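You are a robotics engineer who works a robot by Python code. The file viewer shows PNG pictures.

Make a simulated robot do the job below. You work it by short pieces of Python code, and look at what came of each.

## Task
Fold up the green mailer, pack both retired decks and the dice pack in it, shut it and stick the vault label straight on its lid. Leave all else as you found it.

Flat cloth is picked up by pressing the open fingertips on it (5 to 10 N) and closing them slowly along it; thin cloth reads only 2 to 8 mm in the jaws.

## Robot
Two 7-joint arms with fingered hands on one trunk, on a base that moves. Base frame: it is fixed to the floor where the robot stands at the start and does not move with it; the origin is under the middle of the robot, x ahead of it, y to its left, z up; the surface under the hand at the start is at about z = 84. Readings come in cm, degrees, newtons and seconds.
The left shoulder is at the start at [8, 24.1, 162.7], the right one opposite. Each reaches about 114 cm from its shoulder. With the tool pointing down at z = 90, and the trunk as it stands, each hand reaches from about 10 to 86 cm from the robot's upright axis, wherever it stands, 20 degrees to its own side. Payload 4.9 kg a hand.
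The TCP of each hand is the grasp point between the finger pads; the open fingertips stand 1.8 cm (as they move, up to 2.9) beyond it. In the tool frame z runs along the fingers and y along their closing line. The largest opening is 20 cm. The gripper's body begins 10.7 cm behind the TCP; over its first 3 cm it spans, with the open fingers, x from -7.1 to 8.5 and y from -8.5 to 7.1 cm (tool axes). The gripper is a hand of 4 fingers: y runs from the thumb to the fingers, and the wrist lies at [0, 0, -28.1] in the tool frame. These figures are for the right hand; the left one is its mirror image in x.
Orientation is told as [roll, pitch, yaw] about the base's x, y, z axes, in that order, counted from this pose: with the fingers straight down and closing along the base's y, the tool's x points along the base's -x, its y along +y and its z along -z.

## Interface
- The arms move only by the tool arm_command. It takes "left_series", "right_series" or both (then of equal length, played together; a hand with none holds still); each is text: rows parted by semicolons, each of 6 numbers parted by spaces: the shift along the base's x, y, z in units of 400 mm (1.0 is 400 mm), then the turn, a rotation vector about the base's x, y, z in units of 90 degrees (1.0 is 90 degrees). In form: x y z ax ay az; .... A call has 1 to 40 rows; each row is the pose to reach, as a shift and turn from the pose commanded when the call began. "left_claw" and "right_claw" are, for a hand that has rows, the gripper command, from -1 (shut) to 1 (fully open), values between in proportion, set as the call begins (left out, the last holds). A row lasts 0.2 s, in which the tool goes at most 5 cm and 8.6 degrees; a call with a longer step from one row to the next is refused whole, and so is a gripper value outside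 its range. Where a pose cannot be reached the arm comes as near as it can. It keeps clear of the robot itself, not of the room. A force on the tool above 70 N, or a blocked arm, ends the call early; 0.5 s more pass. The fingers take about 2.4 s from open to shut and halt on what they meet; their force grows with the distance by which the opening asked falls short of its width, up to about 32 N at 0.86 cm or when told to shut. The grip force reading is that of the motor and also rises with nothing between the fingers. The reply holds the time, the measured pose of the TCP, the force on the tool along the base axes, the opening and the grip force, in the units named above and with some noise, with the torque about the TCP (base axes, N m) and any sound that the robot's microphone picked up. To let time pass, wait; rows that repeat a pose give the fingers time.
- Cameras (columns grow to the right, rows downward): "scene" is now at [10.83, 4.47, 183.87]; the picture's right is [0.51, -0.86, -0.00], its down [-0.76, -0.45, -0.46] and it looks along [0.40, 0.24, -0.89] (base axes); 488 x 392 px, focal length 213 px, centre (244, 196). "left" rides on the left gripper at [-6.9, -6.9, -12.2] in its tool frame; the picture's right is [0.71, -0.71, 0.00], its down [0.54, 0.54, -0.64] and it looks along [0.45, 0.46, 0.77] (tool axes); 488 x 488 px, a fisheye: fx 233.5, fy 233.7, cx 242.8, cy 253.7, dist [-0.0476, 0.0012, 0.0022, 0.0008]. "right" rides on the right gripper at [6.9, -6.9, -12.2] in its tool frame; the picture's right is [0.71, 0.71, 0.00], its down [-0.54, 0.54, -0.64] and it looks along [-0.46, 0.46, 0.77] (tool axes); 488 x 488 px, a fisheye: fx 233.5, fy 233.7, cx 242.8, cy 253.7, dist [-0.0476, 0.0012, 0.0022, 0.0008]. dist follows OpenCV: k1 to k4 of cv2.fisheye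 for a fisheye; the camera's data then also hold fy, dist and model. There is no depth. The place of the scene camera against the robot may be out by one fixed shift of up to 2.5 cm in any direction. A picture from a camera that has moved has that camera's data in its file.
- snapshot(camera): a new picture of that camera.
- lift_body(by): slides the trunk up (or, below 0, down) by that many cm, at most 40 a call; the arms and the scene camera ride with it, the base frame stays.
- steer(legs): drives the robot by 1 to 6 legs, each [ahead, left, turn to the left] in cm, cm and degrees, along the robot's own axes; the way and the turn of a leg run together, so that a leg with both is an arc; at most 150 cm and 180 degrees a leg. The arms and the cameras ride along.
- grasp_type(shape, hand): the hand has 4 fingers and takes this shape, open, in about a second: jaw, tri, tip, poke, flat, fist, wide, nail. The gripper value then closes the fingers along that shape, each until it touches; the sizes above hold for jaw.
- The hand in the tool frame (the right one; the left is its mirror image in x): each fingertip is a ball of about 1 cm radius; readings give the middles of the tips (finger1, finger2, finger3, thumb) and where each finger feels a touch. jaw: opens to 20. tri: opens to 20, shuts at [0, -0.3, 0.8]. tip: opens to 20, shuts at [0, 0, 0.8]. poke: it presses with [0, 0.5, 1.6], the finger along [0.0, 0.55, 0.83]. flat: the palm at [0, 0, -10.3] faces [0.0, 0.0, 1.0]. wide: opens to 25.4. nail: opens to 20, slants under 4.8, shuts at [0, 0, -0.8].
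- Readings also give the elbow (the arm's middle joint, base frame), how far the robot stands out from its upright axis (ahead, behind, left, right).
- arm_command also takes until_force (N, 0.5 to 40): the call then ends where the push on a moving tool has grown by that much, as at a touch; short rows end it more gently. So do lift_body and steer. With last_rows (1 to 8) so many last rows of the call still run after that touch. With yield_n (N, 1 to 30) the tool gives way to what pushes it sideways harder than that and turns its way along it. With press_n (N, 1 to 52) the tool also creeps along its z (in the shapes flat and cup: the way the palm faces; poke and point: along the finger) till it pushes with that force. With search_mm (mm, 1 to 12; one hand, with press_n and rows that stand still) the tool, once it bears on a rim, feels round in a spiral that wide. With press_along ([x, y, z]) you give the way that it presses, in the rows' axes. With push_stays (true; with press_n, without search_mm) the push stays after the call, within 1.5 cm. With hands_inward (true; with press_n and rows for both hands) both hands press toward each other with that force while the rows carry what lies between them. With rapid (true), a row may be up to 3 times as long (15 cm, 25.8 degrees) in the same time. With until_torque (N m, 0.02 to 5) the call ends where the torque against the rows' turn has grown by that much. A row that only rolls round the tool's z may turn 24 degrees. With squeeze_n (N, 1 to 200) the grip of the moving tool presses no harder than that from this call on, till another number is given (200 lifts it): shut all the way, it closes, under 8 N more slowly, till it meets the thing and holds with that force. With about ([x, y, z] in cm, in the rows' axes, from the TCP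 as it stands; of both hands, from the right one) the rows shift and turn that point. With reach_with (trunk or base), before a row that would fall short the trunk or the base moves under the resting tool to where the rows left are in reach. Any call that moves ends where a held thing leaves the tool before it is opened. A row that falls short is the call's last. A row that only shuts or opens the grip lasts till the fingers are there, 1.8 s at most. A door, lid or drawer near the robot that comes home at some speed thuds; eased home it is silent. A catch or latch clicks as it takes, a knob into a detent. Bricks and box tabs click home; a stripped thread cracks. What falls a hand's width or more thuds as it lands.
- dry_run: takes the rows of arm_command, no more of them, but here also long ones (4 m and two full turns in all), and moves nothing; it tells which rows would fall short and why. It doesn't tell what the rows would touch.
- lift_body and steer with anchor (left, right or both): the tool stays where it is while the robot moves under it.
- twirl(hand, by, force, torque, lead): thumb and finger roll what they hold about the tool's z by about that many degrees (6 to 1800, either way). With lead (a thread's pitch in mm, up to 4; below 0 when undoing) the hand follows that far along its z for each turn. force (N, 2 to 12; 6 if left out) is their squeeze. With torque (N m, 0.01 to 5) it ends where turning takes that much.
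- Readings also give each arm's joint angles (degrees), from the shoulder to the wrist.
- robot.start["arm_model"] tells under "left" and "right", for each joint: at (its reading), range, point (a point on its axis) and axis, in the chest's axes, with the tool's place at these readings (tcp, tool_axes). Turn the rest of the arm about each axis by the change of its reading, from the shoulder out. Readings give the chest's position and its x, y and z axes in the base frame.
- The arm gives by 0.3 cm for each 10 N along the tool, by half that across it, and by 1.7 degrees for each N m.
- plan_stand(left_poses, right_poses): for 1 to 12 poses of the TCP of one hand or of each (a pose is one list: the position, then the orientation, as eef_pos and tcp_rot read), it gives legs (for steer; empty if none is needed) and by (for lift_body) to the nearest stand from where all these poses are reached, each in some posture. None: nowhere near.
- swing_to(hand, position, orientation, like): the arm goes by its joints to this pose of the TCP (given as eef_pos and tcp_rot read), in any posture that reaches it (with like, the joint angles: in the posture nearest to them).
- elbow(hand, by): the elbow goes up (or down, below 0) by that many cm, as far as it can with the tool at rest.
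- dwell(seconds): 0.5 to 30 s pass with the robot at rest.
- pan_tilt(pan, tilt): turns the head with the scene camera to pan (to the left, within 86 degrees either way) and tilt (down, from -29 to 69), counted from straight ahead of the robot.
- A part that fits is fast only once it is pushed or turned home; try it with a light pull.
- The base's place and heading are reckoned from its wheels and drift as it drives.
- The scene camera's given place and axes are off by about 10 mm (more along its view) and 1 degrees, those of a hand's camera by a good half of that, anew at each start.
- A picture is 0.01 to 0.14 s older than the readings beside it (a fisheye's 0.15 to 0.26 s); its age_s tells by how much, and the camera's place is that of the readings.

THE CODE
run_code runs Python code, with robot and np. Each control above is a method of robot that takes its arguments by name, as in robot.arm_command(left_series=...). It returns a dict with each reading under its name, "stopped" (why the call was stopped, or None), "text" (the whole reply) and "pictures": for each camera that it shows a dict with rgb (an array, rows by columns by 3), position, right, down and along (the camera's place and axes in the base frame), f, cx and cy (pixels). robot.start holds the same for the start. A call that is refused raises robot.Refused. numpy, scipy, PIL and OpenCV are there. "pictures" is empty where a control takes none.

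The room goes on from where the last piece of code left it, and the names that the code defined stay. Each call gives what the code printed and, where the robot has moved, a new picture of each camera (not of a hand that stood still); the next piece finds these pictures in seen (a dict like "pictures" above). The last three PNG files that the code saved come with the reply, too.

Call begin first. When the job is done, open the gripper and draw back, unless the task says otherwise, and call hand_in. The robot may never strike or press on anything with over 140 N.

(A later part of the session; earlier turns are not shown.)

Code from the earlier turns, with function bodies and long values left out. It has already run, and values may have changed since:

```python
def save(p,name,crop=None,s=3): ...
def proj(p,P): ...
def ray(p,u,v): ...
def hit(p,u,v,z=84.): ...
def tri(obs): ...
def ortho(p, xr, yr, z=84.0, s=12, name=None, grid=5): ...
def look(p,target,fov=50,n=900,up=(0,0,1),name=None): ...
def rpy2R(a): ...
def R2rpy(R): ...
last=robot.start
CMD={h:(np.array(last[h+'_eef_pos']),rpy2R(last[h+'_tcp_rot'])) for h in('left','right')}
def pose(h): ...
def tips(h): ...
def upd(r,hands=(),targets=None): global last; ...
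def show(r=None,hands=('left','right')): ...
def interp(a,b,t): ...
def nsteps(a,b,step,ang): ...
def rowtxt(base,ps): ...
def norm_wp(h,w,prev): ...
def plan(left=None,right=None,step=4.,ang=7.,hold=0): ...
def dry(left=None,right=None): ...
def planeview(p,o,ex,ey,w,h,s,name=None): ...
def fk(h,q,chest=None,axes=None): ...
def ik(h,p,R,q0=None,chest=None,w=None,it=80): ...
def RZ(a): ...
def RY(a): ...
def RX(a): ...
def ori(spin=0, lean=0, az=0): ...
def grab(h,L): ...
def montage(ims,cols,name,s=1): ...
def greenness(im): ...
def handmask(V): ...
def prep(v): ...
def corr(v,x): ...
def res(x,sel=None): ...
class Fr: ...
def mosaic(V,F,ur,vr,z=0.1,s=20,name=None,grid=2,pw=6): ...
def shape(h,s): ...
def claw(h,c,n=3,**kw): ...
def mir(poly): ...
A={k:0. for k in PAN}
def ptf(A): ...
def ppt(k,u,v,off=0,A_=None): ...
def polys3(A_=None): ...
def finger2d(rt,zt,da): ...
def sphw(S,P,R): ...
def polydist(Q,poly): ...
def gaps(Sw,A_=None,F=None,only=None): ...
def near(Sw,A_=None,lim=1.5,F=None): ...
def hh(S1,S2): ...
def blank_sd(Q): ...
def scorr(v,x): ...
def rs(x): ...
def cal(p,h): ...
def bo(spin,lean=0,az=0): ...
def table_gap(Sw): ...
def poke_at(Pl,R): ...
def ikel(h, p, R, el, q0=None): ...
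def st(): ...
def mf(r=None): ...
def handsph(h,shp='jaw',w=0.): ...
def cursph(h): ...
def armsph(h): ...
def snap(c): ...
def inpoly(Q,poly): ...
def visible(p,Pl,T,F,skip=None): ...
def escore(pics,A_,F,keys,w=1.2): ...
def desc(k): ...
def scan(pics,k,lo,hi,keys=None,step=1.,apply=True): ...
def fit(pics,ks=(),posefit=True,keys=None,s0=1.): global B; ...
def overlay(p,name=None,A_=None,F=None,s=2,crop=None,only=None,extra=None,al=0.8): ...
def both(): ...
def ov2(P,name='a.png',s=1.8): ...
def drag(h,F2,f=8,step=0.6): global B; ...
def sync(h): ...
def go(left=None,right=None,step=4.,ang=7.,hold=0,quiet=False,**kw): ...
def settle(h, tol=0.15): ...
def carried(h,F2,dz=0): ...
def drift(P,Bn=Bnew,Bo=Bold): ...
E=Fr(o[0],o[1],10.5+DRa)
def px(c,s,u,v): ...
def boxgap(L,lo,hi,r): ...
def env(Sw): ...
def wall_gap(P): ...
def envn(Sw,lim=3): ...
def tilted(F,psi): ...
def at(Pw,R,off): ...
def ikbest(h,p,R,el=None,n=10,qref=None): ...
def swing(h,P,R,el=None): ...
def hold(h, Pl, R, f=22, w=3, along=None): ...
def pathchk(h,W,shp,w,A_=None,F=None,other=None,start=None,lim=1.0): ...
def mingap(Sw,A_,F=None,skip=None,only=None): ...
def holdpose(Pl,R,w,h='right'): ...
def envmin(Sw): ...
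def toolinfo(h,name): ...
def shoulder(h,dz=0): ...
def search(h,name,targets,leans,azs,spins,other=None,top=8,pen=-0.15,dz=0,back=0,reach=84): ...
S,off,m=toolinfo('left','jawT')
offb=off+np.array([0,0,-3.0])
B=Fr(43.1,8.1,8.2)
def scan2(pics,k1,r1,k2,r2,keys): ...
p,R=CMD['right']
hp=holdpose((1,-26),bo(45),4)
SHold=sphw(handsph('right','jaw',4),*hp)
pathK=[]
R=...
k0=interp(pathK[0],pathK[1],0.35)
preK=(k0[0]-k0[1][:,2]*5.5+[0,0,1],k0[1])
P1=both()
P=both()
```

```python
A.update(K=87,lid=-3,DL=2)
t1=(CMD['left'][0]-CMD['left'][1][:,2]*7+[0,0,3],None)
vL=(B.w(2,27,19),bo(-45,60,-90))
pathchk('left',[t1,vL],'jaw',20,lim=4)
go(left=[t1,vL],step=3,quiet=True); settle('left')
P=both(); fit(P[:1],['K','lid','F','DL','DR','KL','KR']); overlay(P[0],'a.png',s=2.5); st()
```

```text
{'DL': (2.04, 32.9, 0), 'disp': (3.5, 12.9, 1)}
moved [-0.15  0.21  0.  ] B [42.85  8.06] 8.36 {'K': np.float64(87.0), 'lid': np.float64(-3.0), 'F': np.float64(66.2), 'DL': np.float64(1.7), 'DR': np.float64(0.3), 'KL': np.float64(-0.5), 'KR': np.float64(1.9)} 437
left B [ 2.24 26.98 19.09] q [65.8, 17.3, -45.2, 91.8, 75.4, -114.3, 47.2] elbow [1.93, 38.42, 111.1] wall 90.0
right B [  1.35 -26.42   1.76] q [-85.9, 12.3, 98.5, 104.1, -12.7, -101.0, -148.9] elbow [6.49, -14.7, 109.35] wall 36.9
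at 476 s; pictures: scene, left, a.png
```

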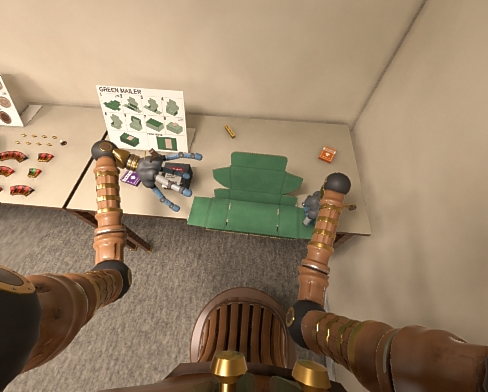

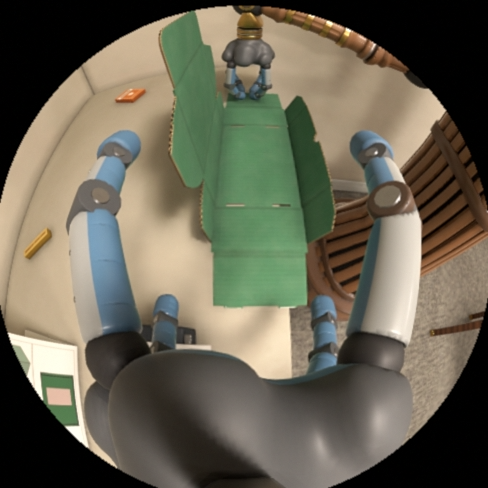

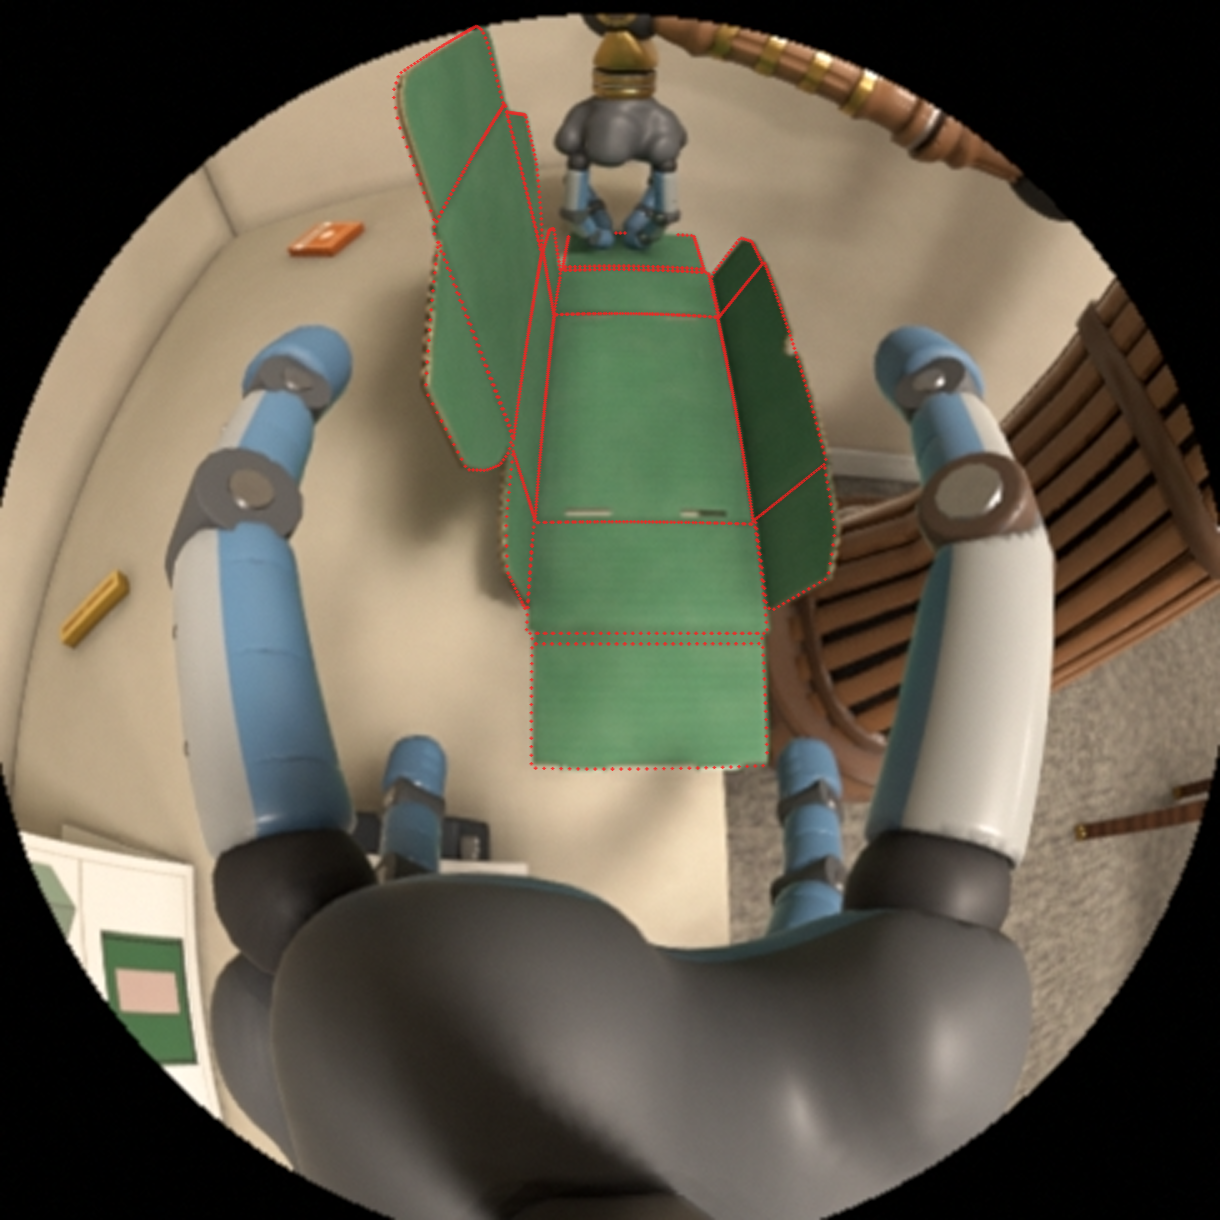

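```python
A.update(DL=0,DR=0,KL=0,KR=0)
go(left=(B.w(-12,24,20),bo(-100,45,-35)),quiet=True)
shape('left','poke')
Sp,offp,mp=toolinfo('left','poke'); Rf=bo(-20-90,52,-20)
def fpose(phi,v=-1,rho=6.6): return at(B.w(ppt('F',-7.7-rho,v,-1.25,dict(A,F=phi))),Rf,offp)
for phi in(66,90,128): print(near(sphw(Sp,*fpose(phi)),dict(A,F=phi),2),hh(sphw(Sp,*fpose(phi)),cursph('right')))
pre=at(B.w(-15,0,7),Rf,offp); pre2=at(B.w(-16,6,12),Rf,offp)
pathchk('left',[pre2,pre],'poke',0,lim=3)
go(left=[pre2,pre],step=3,quiet=True); settle('left')
go(left=[fpose(x) for x in(62,75,90,100,110,120,126)],step=0.8,hold=3,quiet=True); print(mf(),last.get('left_touch'),B.l(tips('left'))[3])
P1=both(); scan(P1[:1],'F',105,135); fmax=A['F']
go(left=[fpose(x) for x in(115,100,85,70)]+[pre],step=1.2,quiet=True)
go(left=at(B.w(-14,14,16),bo(-60,40,-50),offp),step=3,quiet=True); settle('left')
P=both(); scan(P[:1],'F',75,100); fit(P[:1],['F','K','FL','FR']); ov2([P1[0],P[0]])
```

```text
{'F': (-0.05, 32.9, [-14.3, -1.0, -1.2])} 18.07989519191156
{'F': (-0.05, 32.9, [-14.3, -1.0, -1.1])} 16.67380319721185
{'F': (-0.05, 32.9, [-14.3, -1.0, -1.2])} 13.968585176682659
{'F': (2.76, 32.9, 1)}
!! short left
!! off target left 24.18 16.8
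!! short left
!! off target left 25.81 16.8
{'left': None, 'right': None} None [-11.85  20.72  18.06]
F [(109.0, 43), (119.0, 42), (135.0, 38)]
!! short left
!! off target left 22.97 16.4
F [(94.0, 12), (100.0, 12), (79.0, 10)]
moved [ 0.26  0.12 -0.08] B [43.08  8.22] 8.28 {'F': np.float64(96.7), 'K': np.float64(87.0), 'FL': np.float64(2.9), 'FR': np.float64(-3.0)} 288
at 490 s; pictures: scene, left, a.png
```

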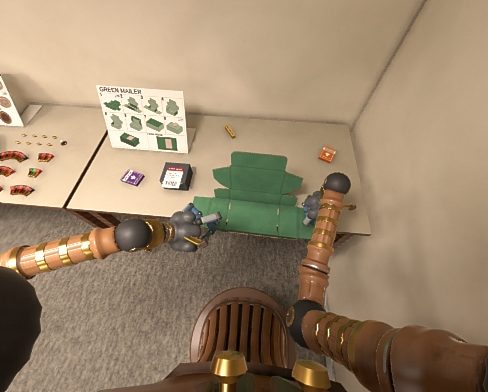

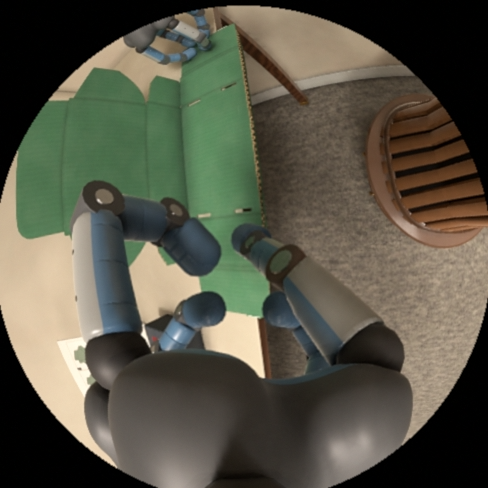

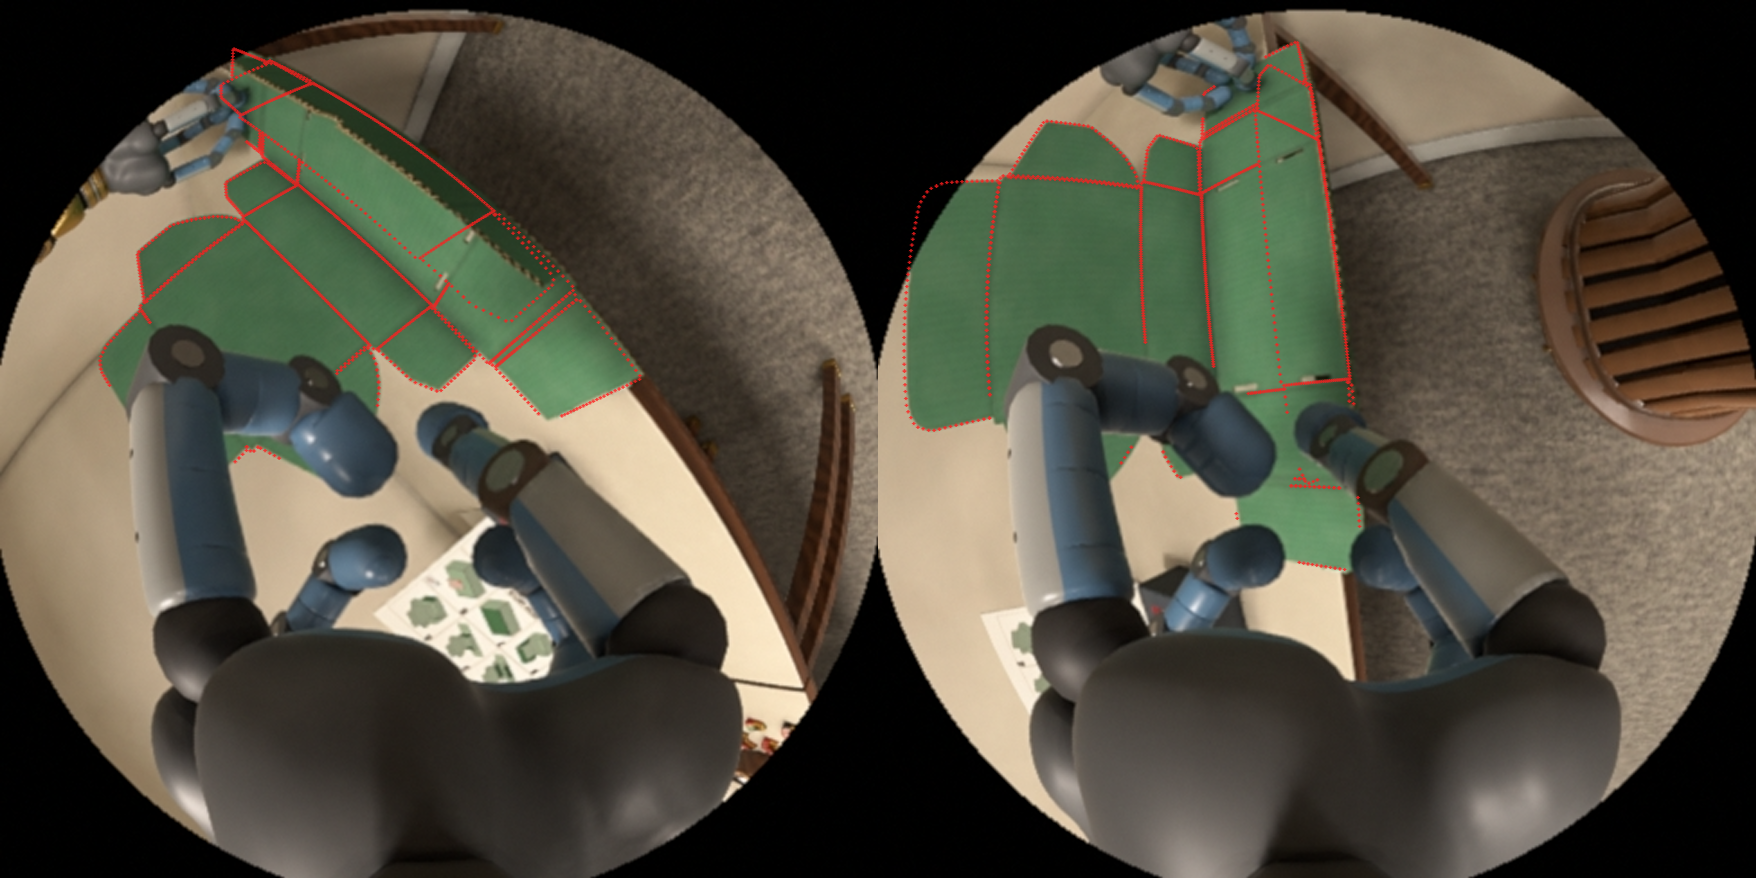

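```python
A.update(F=66,FL=0,FR=0); st()
class Halt(Exception): pass
_go=go
def go(left=None,right=None,must=True,**kw):
    r=_go(left,right,**kw)
    if must and ('out of reach' in r['text'] and any((h+' hand out of reach') in r['text'] for h,x in(('left',left),('right',right)) if x is not None)):
        raise Halt([l for l in r['text'].split('\n') if 'out of reach' in l])
    if must and r['stopped'] and 'until_force' not in kw and 'until_torque' not in kw: raise Halt(r['stopped'])
    return r
dry(left=[pre2,pre]+[fpose(x) for x in(62,90,126)])
r=robot.lift_body(by=12,anchor='both'); upd(r); show(); CMD['left']=pose('left'); st()
dry(left=[pre2,pre]+[fpose(x) for x in(62,90,126)]);
```

```text
left B [-14.61  14.33  16.46] q [94.6, 67.4, -144.1, 140.7, 22.1, -41.0, 97.7] elbow [-12.56, 62.81, 132.7] wall 116.5
right B [  1.1  -26.52   1.76] q [-85.5, 12.2, 98.0, 104.0, -12.7, -101.0, -148.8] elbow [6.24, -14.48, 108.99] wall 37.1
left hand would fall short: row 1, 2, 3, 4, 5, 6, 7, 8 (row 1: joint 3 at its end (1 is at the shoulder); short by 1.2 cm and 8.0 degrees; another posture of the arm reaches the last pose; with reach_with the robot looks for a place from which the rows are in reach)
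left fingertips at the last pose, as now bent (base frame): [[34.0, 4.0, 93.1], [36.7, 6.9, 95.8], [35.5, 10.7, 93.0], [38.3, 6.6, 90.2]]
t 491.6 stopped: None
  left [26.52, 20.3, 100.46] [8.2, -39.5, -54.1] F [0.4, 0.2, -0.2] T [0.01, -0.01, 0.01] w 0.0 ff 0.0
  right [48.0, -17.88, 85.76] [-1.0, -0.3, 53.3] F [4.0, -1.7, 32.1] T [-0.16, -0.17, 0.04] w 4.04 ff 1.5
  > left hand out of reach, approached as far as the arm can: row 1
  > right_still pressing with: 32
  > right_touch: [[1.74, 0.52, 1.51], [0.12, 1.81, 1.48], [-1.79, 0.51, 1.52], [0.24, -2.25, 1.49]]
left B [-14.65  14.34  16.46] q [101.6, 61.0, -146.7, 135.2, 25.2, -40.2, 86.3] elbow [-16.43, 58.99, 132.83] wall 113.4
right B [  1.11 -26.54   1.76] q [-86.7, 12.0, 100.1, 98.3, -12.1, -95.1, -148.4] elbow [6.28, -15.01, 113.34] wall 36.6
left hand would fall short: row 1, 2, 3, 4, 5, 6, 7, 8 (row 1: joint 1, 3 at its end (1 is at the shoulder); short by 2.3 cm and 15.0 degrees; another posture of the arm reaches the last pose; with reach_with the robot looks for a place from which the rows are in reach)
left fingertips at the last pose, as now bent (base frame): [[34.2, 3.9, 93.2], [36.9, 6.7, 95.8], [35.6, 10.5, 93.1], [38.5, 6.4, 90.3]]
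at 492 s; pictures: scene
```

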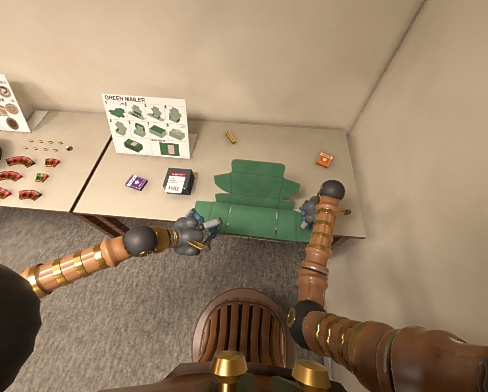

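```python
print(last['chest position'],last['trunk travel left (down, up)'])
r=dry(left=(B.w(-14,36,26),None))
go(left=(B.w(-14,36,26),None),must=False,step=3); st()
```

```text
[-8.8, -1.31, 157.29] [-59.2, 24.8]
every row is in reach
left fingertips at the last pose, as now bent (base frame): [[23.7, 41.3, 115.2], [24.7, 45.6, 113.4], [20.7, 45.5, 110.8], [24.5, 41.4, 109.5]]
t 495.0 stopped: None
  left [24.14, 42.02, 110.06] [8.1, -39.4, -54.5] F [0.8, -0.6, 0.1] T [0.01, 0.0, -0.02] w 0.0 ff 0.1
  > right_still pressing with: 32
  > right_touch: [[1.81, 0.55, 1.54], [0.18, 1.79, 1.55], [-1.82, 0.44, 1.48], [0.08, -2.24, 1.42]]
  > left joints allow a turn about the tool's z of: [220.0, -190.0]
left B [-13.88  36.18  26.06] q [90.2, 103.3, -147.0, 131.8, 94.0, -0.4, 40.6] elbow [-10.38, 67.57, 164.73] wall 120.8
right B [  1.11 -26.53   1.77] q [-86.9, 12.1, 100.6, 97.9, -12.1, -94.7, -148.6] elbow [6.03, -14.83, 113.85] wall 36.8
at 495 s; pictures: scene, left
```

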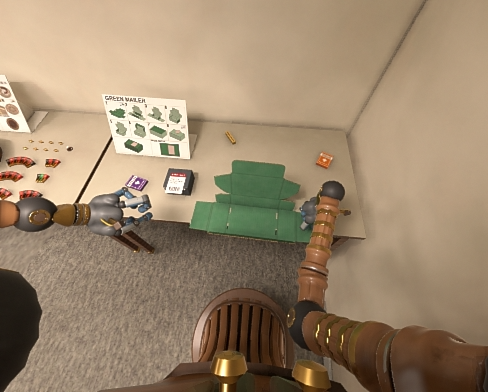

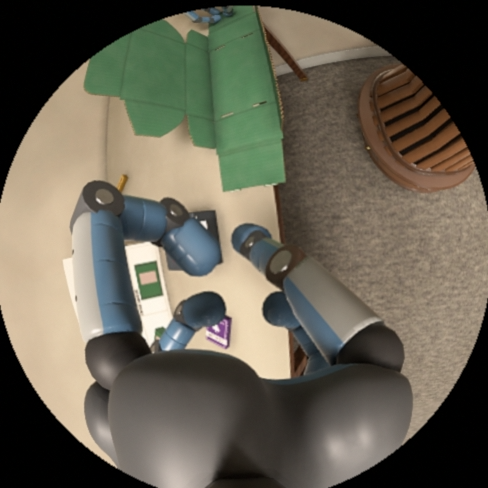

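```python
swing('left',B.w(-12,34,24),bo(-100,40,-30))
r=robot.lift_body(by=6,anchor='both'); upd(r); print(r['chest position']); CMD['left']=pose('left'); st()
dry(left=[pre2,pre]+[fpose(x) for x in(62,90,126)]);
```

```text
ik [ -2. -26.  36. 137.  49. -89. -29.] 0.01 [-22.  24. 116.]
None [26.33, 40.11, 108.06] [-0.8, -26.2, 36.1, 137.5, 49.3, -90.0, -29.5] [-21.63, 23.22, 115.93]
[-8.84, -1.41, 163.2]
left B [-11.97  33.98  24.06] q [-1.0, -28.9, 33.0, 130.8, 48.5, -81.5, -33.8] elbow [-23.85, 23.0, 122.28] wall 79.3
right B [  1.13 -26.44   1.84] q [-84.7, 11.1, 98.7, 89.8, -11.2, -87.4, -147.2] elbow [6.82, -15.65, 119.35] wall 35.9
every row is in reach
left fingertips at the last pose, as now bent (base frame): [[34.1, 4.0, 93.0], [36.9, 6.9, 95.8], [35.6, 10.6, 93.0], [38.4, 6.5, 90.1]]
at 511 s; pictures: scene, left
```

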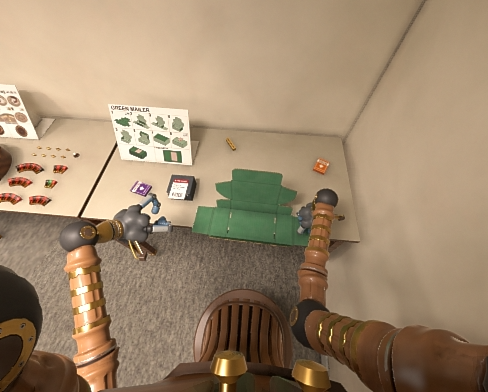

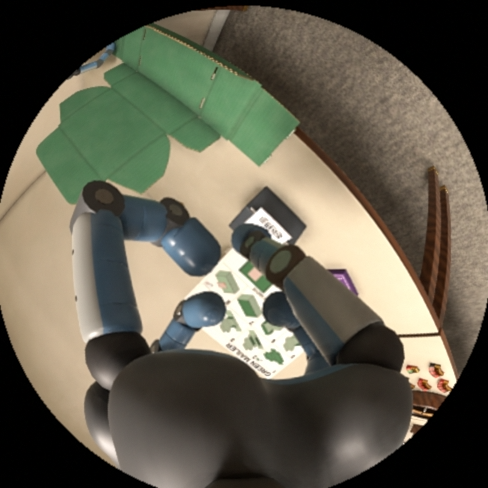

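```python
B=Fr(43.0,8.1,8.3)
go(left=[pre2,pre],step=3,quiet=True); settle('left')
go(left=[fpose(x) for x in(62,75,90,100,110,120,126)],step=0.8,hold=3,quiet=True); print(mf(),last.get('left_touch'),B.l(tips('left'))[3])
P1=both(); scan(P1[:1],'F',105,135); fmax=A['F']; im1=overlay(P1[0],s=1.8)
go(left=[fpose(x) for x in(115,100,85,70)]+[pre],step=1.2,quiet=True)
vF=at(B.w(-10,18,16),bo(-60,40,-50),offp)
go(left=vF,step=3,quiet=True); settle('left')
P=both(); scan(P[:1],'F',75,100); fit(P[:1],['F','K','FL','FR']); montage([im1,overlay(P[0],s=1.8)],2,'a.png')
```

```text
{'left': [-3.02, -0.74, 1.16], 'right': [1.08, 0.62, 32.45]} [None, None, None, [0.57, 0.04, 1.84]] [-5.   -0.9   6.73]
F [(119.0, 24), (126.0, 24), (105.0, 20)]
F [(88.0, 49), (75.0, 35)]
moved [ 1.17 -0.1  -2.88] B [44.17  8.16] 5.42 {'F': np.float64(77.9), 'K': np.float64(83.3), 'FL': np.float64(21.7), 'FR': np.float64(-1.0)} 412
at 531 s; pictures: scene, left, a.png
```

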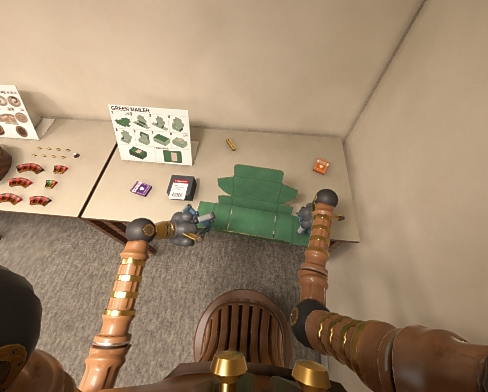

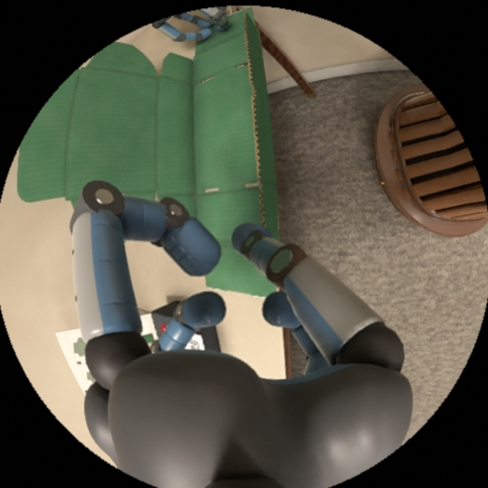

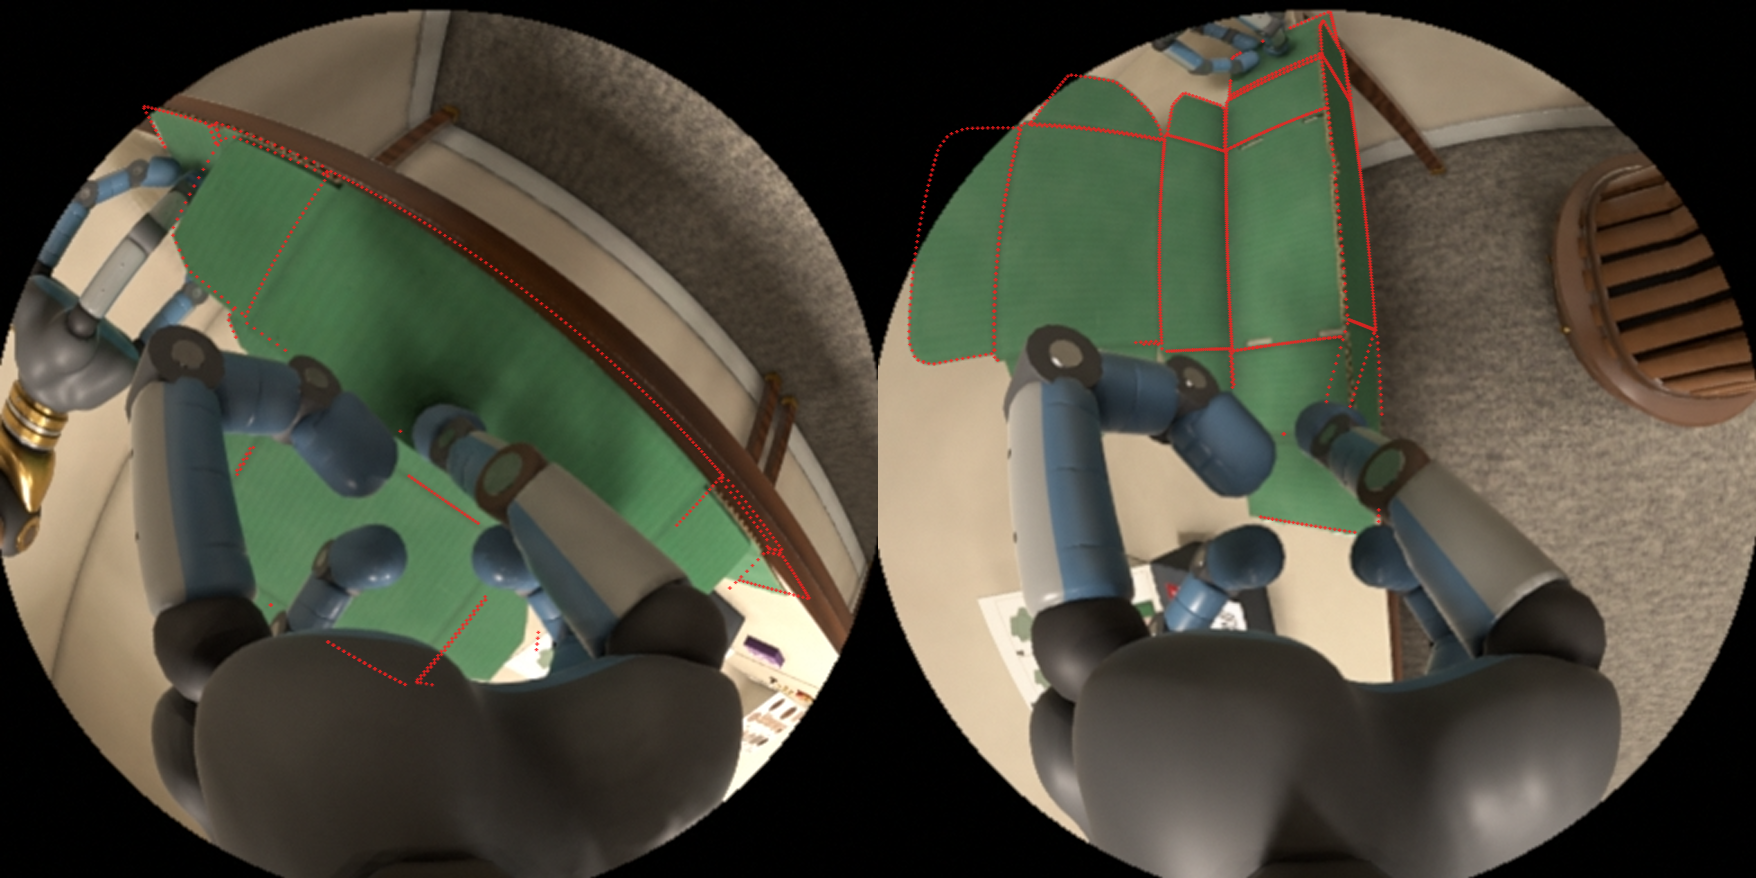

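```python
A.update(FL=0,FR=0)
sync('right'); p,R=CMD['right']
go(right=[(p+[0,0,3],None),(p+[0,0,16],None)],step=2,quiet=True); CMD['right']=pose('right')
swing('right',B.w(-2,-24,22),bo(45,25,60),el=E.w(-36,-22,38))
claw('right',0.6,n=6)
P=both(); fit(P,['F','K','lid'],s0=2); fit(P,['F','K','lid','FL','FR','KL','KR']); ov2(P); st(); print([E.l(B.w(-7.75,v,0))[0].round(1) for v in(18,0,-18)])
```

```text
STOPPED: stopped in row 4 (right hand): the held thing left the tool; the commanded pose is now the measured one
Traceback (most recent call last):
  File "code63", line 4, in <module>
    go(right=[(p+[0,0,3],None),(p+[0,0,16],None)],step=2,quiet=True); CMD['right']=pose('right')
    ~~^^^^^^^^^^^^^^^^^^^^^^^^^^^^^^^^^^^^^^^^^^^^^^^^^^^^^^^^^^^^^^
  File "code59", line 9, in go
    if must and r['stopped'] and 'until_force' not in kw and 'until_torque' not in kw: raise Halt(r['stopped'])
                                                                                       ^^^^^^^^^^^^^^^^^^^^^^^^
Halt: stopped in row 4 (right hand): the held thing left the tool; the commanded pose is now the measured one
at 532 s; pictures: scene, right
```

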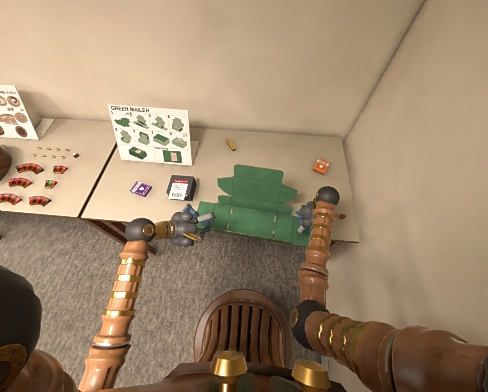

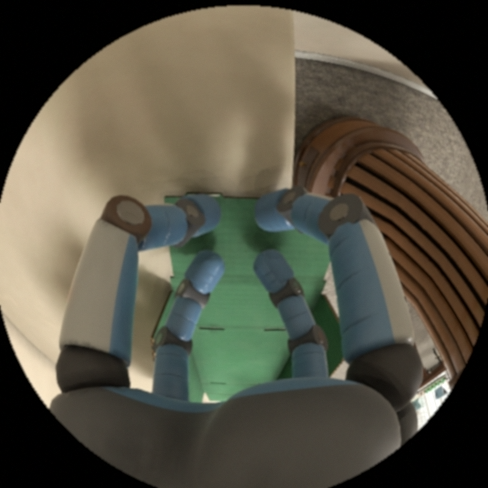

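```python
def release(h,d=(0,0,2.5)):
    sync(h); p,R=CMD[h]; t=pose(h)[0]+np.array(d,float)
    go(**{h:(t,None)},step=1,must=False,quiet=True); CMD[h]=pose(h); go(**{h:(t,None)},step=1,hold=1,must=False,quiet=True); CMD[h]=pose(h)
CMD['right']=pose('right')
go(right=[(B.w(0,-26,14),None),(B.w(-8,-24,22),bo(45,15,0))],quiet=True,step=3)
swing('right',B.w(-8,-22,22),bo(10,20,30),el=E.w(-38,-20,38))
go(right=(B.w(-2,-22,18),bo(45,25,70)),right_claw=0.8,quiet=True); settle('right')
P=both(); fit(P,['F','K','lid'],s0=2); fit(P,['F','K','lid','FL','FR','KL','KR']); ov2(P); st(); print([E.l(B.w(-7.75,v,0))[0].round(1) for v in(18,0,-18)])
```

```text
ik [-23. -22.  18. 133.  13. -93. -86.] 0.0 [ -7. -32. 120.]
None [38.35, -14.59, 106.05] [-23.7, -22.5, 18.7, 134.0, 13.2, -93.0, -85.3] [-7.1, -32.45, 120.48]
moved [ 0.1   0.27 -0.28] B [44.25  8.44] 5.14 {'F': np.float64(77.9), 'K': np.float64(87.2), 'lid': np.float64(-5.5)} 792
moved [0. 0. 0.] B [44.25  8.44] 5.14 {'F': np.float64(77.9), 'K': np.float64(87.2), 'lid': np.float64(-5.5), 'FL': np.float64(-1.1), 'FR': np.float64(0.0), 'KL': np.float64(-0.7), 'KR': np.float64(0.3)} 793
left B [-12.28  17.43  16.63] q [-16.0, -29.9, 22.2, 123.1, 44.0, -71.8, 22.0] elbow [-23.77, 27.01, 122.77] wall 83.2
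right B [ -1.94 -22.31  17.85] q [-26.5, -10.4, 33.7, 116.5, 29.9, -98.1, -130.0] elbow [1.25, -28.57, 118.75] wall 24.1
[np.float64(-0.9), np.float64(-2.4), np.float64(-4.0)]
at 546 s; pictures: scene, right, a.png
```

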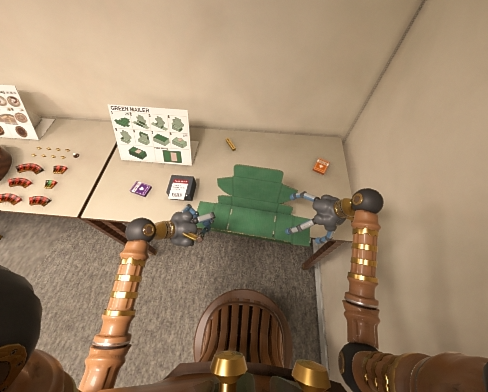

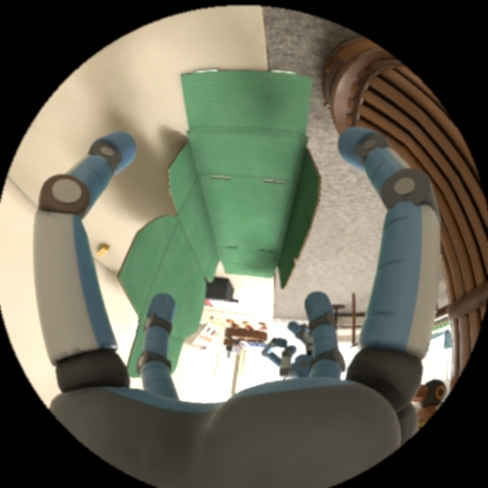

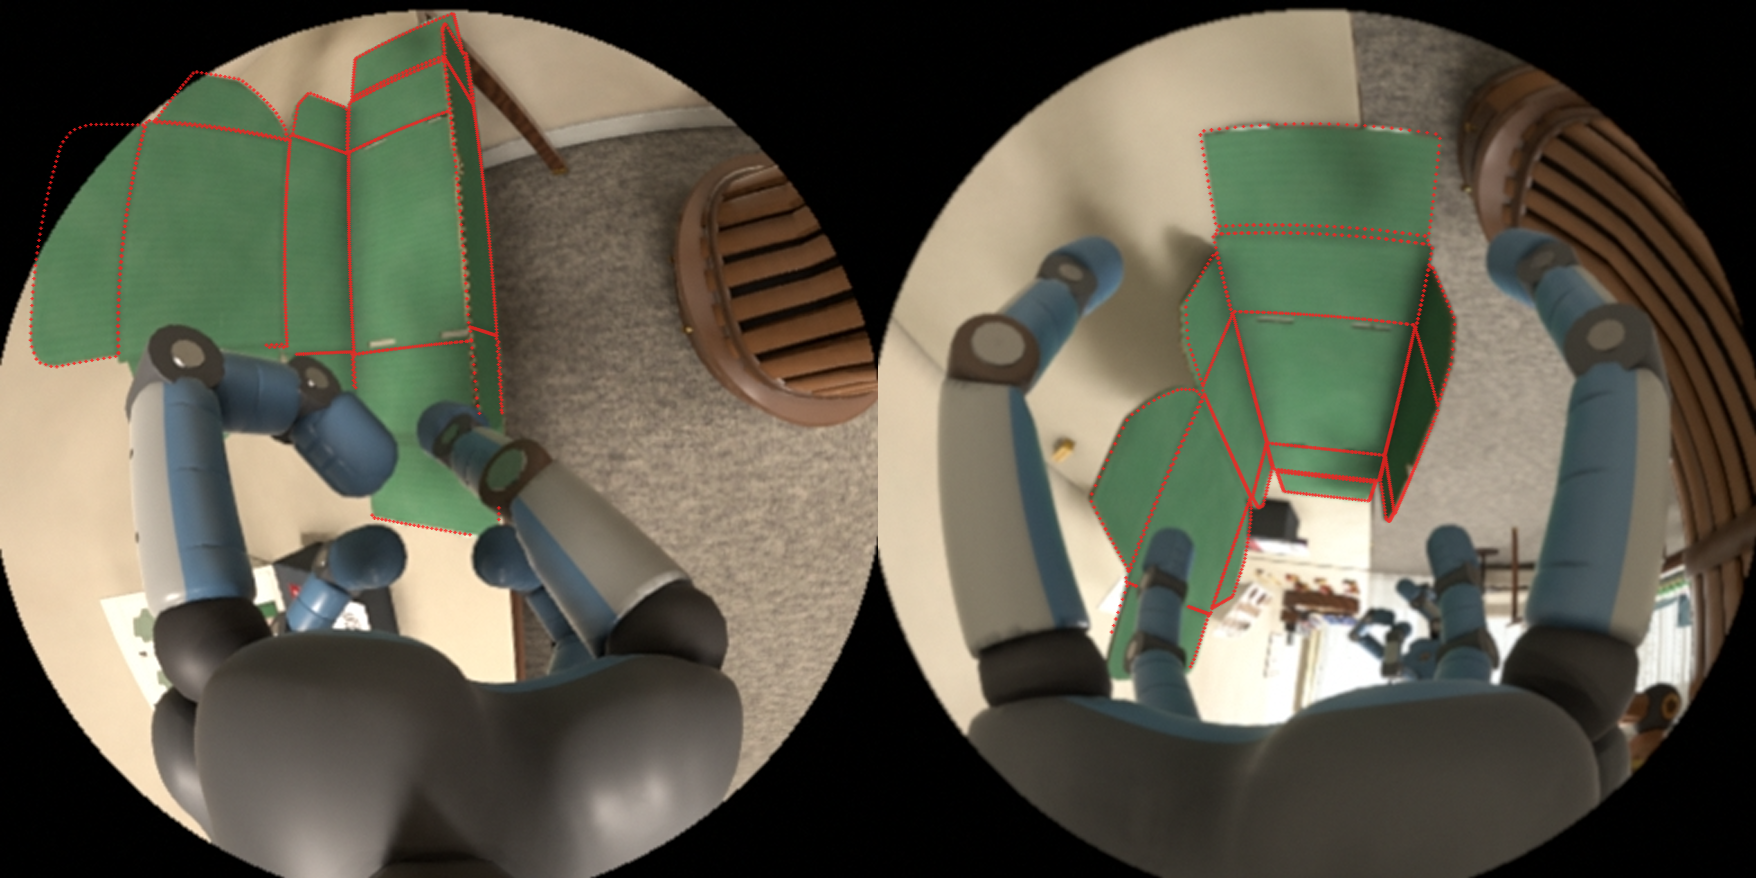

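```python
A.update(FL=0,FR=0,KL=0,KR=0)
def regrip_move(h,F2,v=0,spin=45,rho=5.6):
    global B
    Rg=bo(spin,90-A['F'],0); pg=B.w(ppt('F',-7.7-rho,v))-Rg@np.array([0,0,0.8]); up=pg-Rg@np.array([0,0,6.])
    go(**{h:[(up+[0,0,3],Rg),(up,Rg)],h+'_claw':-0.4},step=3,quiet=True); settle(h)
    go(**{h:(pg,Rg)},step=1,until_force=4,quiet=True)
    claw(h,-1,n=8,squeeze_n=12); print('grip',last[h+'_gripper_width'],last[h+'_finger_force'])
    go(**{h:carried(h,F2,0.05)},step=0.5,ang=1,hold=2,quiet=True); B=F2
    return Rg
def unpinch(h):
    claw(h,-0.4,n=6,squeeze_n=200); p,R=CMD[h]; go(**{h:(p-R[:,2]*8,None)},step=2,quiet=True,must=False)
go(left=(B.w(-6,24,20),bo(-45,35,-70)),quiet=True)
o=E.w(4.0,6.5,0)
regrip_move('right',Fr(o[0],o[1],11))
P=both(); fit(P[:1],['F','K'],s0=1.5); print(E.l(B.w(0,0,0)),[E.l(B.w(-7.75,v,0))[0].round(1) for v in(18,0,-18)]); ov2(P)
```

```text
grip 0.46 12.1
moved [ 0.12 -0.27  0.04] B [43.22  7.62] 11.04 {'F': np.float64(77.1), 'K': np.float64(85.8)} 384
[4.12 6.23 0.  ] [np.float64(-3.9), np.float64(-3.6), np.float64(-3.3)]
at 561 s; pictures: scene, right, left, a.png
```

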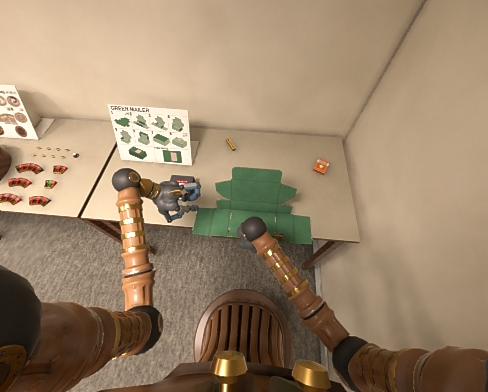

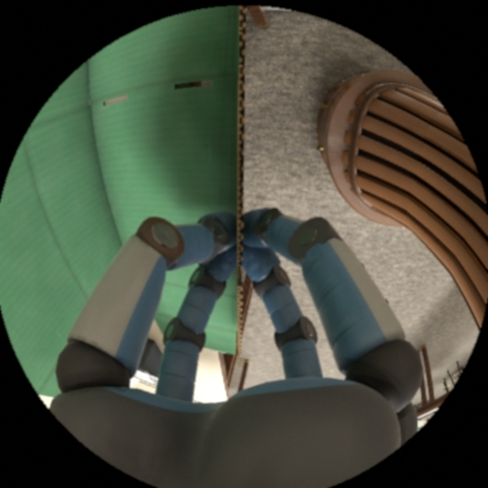

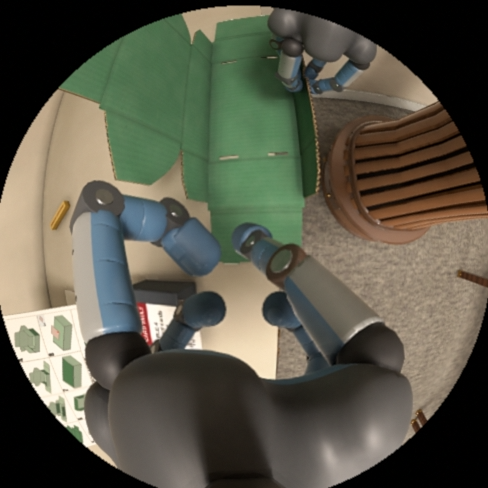

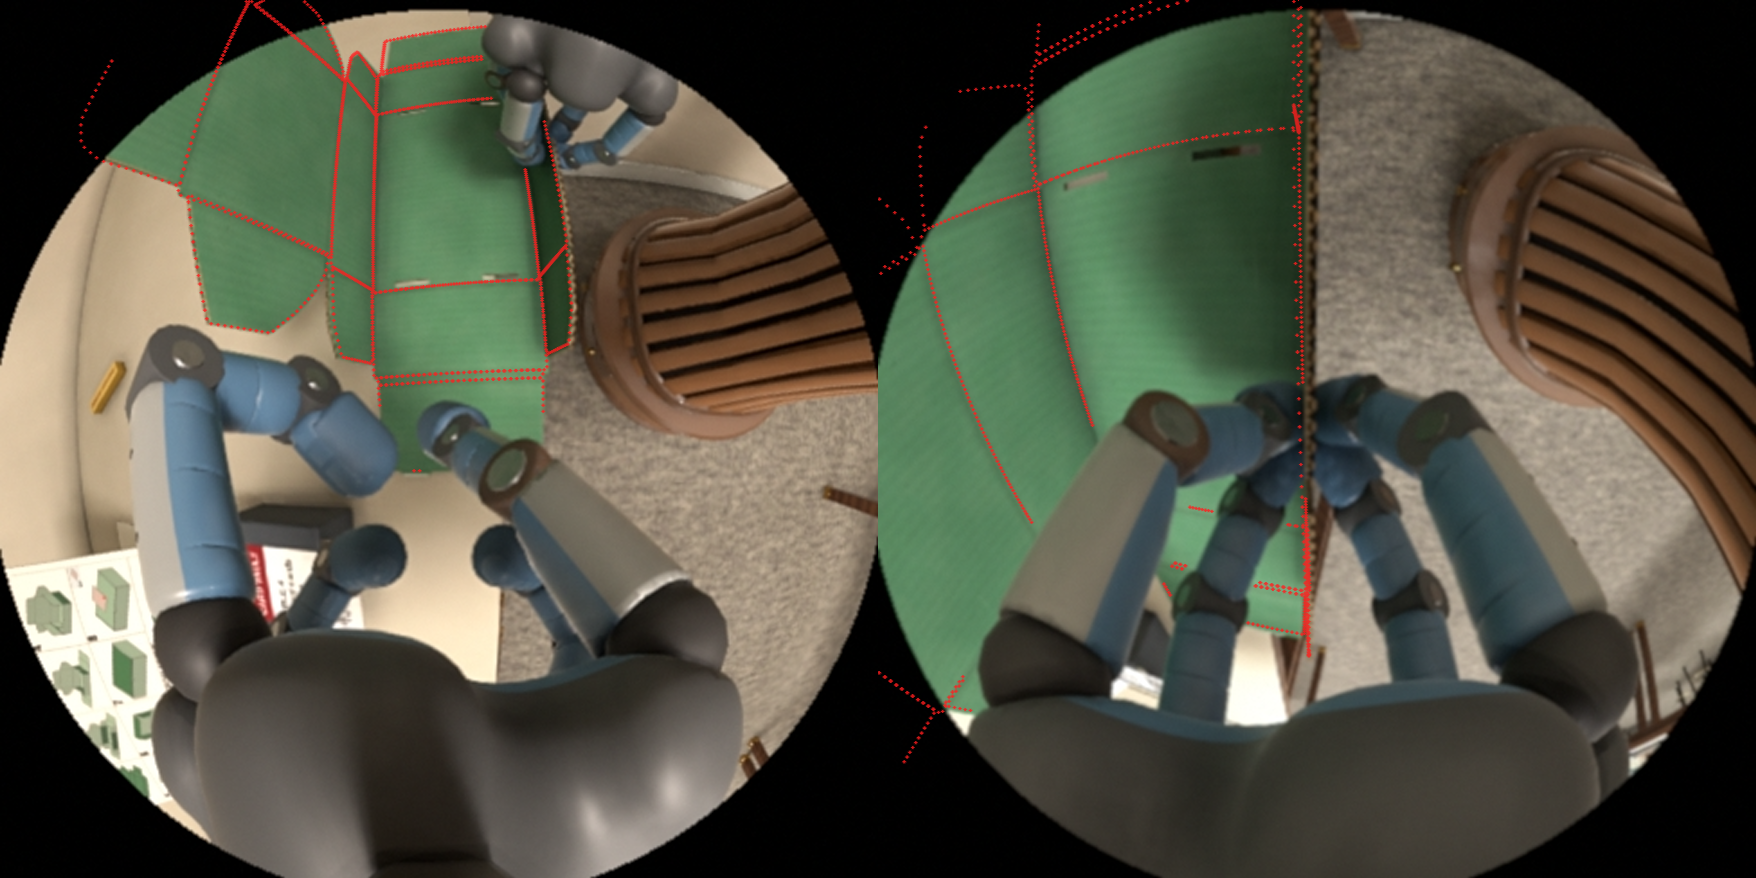

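```python
unpinch('right')
go(right=(B.w(1.5,-4,14),bo(45)),right_claw=-0.85,quiet=True); settle('right')
P=both(); fit(P,['F','K','lid'])
hp=holdpose((2.4,-4),bo(45),1.5); print(near(sphw(handsph('right','jaw',1.5),*hp),dict(A,F=126)))
hold('right',(2.4,-4),bo(45),26,w=1.5)
go(left=(B.w(-14,24,20),bo(-30,25,-30)),quiet=True)
shape('left','tip'); claw('left',-0.8,n=14); print(last['left_fingertips'])
Sr,offr,mr=toolinfo('left','rod-'); offr=np.array(last['left_fingertips'][0]); Rf=bo(-20,22,-20)
def fpose(phi,v=3,rho=6.5): return at(B.w(ppt('F',-7.7-rho,v,-1.3,dict(A,F=phi))),Rf,offr)
for phi in(78,100,128): Sw=sphw(Sr,*fpose(phi)); print(near(Sw,dict(A,F=phi),2),envn(Sw),hh(Sw,cursph('right')))
pre=at(B.w(-13,3,7),Rf,offr); pre2=at(B.w(-14,8,13),Rf,offr)
pathchk('left',[pre2,pre],'tip',2,lim=3); dry(left=[pre2,pre,fpose(90),fpose(128)]);
```

```text
moved [-0.21 -0.06 -0.52] B [43.03  7.52] 10.52 {'F': np.float64(77.5), 'K': np.float64(83.7), 'lid': np.float64(-2.7)} 832
{'base': (0.0, 2.9, [1.2, -5.2, 1.4]), 'F': (-0.2, 10.9, [-16.4, 0.3, 0.9]), 'K': (0.47, 30.9, [14.1, -8.3, 1.8]), 'lid': (0.72, 20.8, [15.1, 0.3, 1.9])}
hold [-2.82, -3.04, 21.05] [[1.3, -5.3, 1.5], [1.3, -2.9, 1.3], [3.7, -2.9, 1.4], [3.7, -5.3, 1.4]]
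[[-14.59, 0.01, -1.42], [-0.05, 1.92, 0.79], [14.58, -0.02, -1.31], [-0.08, -1.94, 0.8]]
{'F': (0.06, 22.9, [-14.0, 3.0, -1.3])} {} 6.588741717172763
{'F': (-0.01, 22.9, [-14.0, 3.0, -1.2])} {} 4.284081886245582
{'F': (-0.1, 22.9, [-14.0, 3.0, -1.1])} {} 1.6737150825849967
{'F': (2.42, 22.9, 1)}
every row is in reach
left fingertips at the last pose, as now bent (base frame): [[38.0, 9.6, 90.1], [25.8, 13.6, 82.6], [11.4, 14.1, 79.0], [25.2, 9.7, 82.6]]
at 583 s; pictures: scene, right, left
```

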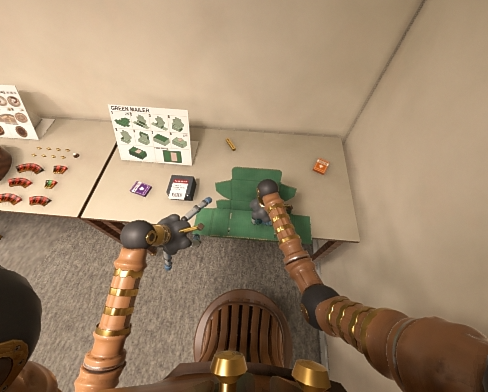

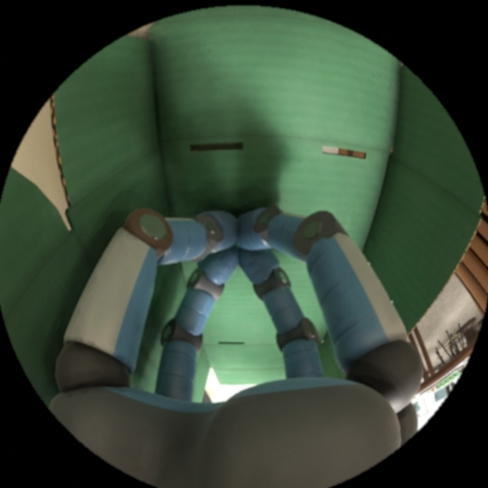

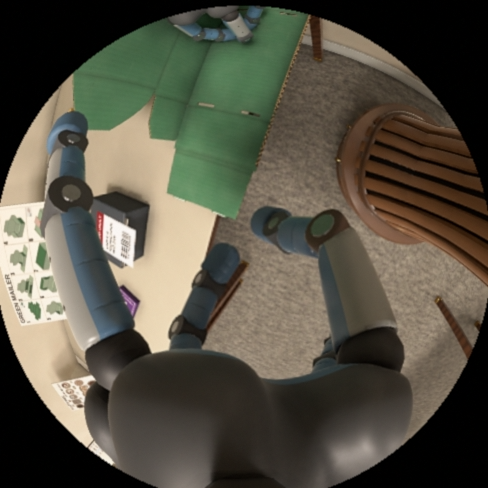

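```python
go(left=[pre2,pre],step=3,quiet=True); settle('left')
go(left=[fpose(x) for x in(74,90,100,110,120)],step=0.8,hold=2,quiet=True)
def ang_from_tip(tp,hinge=(-7.7,0.1),sg=-1,r=1.25):
    du=(tp[0]-hinge[0])*sg; dz=tp[2]-hinge[1]; return np.degrees(np.arctan2(dz,du)+np.arcsin(r/np.hypot(du,dz)))
print(mf(),B.l(tips('left'))[0],ang_from_tip(B.l(tips('left'))[0]))
for x in(126,131):
    go(left=fpose(x),step=0.4,hold=3,quiet=True); print(mf(),B.l(tips('left'))[0],ang_from_tip(B.l(tips('left'))[0]))
    if ang_from_tip(B.l(tips('left'))[0])>123.5: break
P1=both(); scan(P1,'F',105,135); im1=overlay(P1[1],s=1.8)
go(left=[fpose(x) for x in(115,100,85,74)]+[pre,pre2],step=1.2,quiet=True)
go(left=(B.w(-8,22,17),bo(-45,30,-70)),step=3,quiet=True); settle('left')
P=both(); scan(P,'F',75,100); fit(P[:1],['F','K','lid']); montage([im1,overlay(P[0],s=1.8)],2,'a.png')
```

```text
{'left': [-2.91, -0.5, -0.1], 'right': [4.99, -4.79, 26.31]} [-5.33  2.97  6.22] 122.1238570588962
{'left': [-2.85, -0.35, -0.03], 'right': [5.06, -5.06, 26.67]} [-4.37  2.62  7.27] 124.02106058809582
F [(122.0, 101), (105.0, 75), (135.0, 69)]
F [(80.0, 194), (86.0, 147)]
moved [ 0.04  0.16 -0.04] B [43.04  7.69] 10.48 {'F': np.float64(80.0), 'K': np.float64(83.7), 'lid': np.float64(-2.7)} 370
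at 600 s; pictures: scene, left, a.png
```

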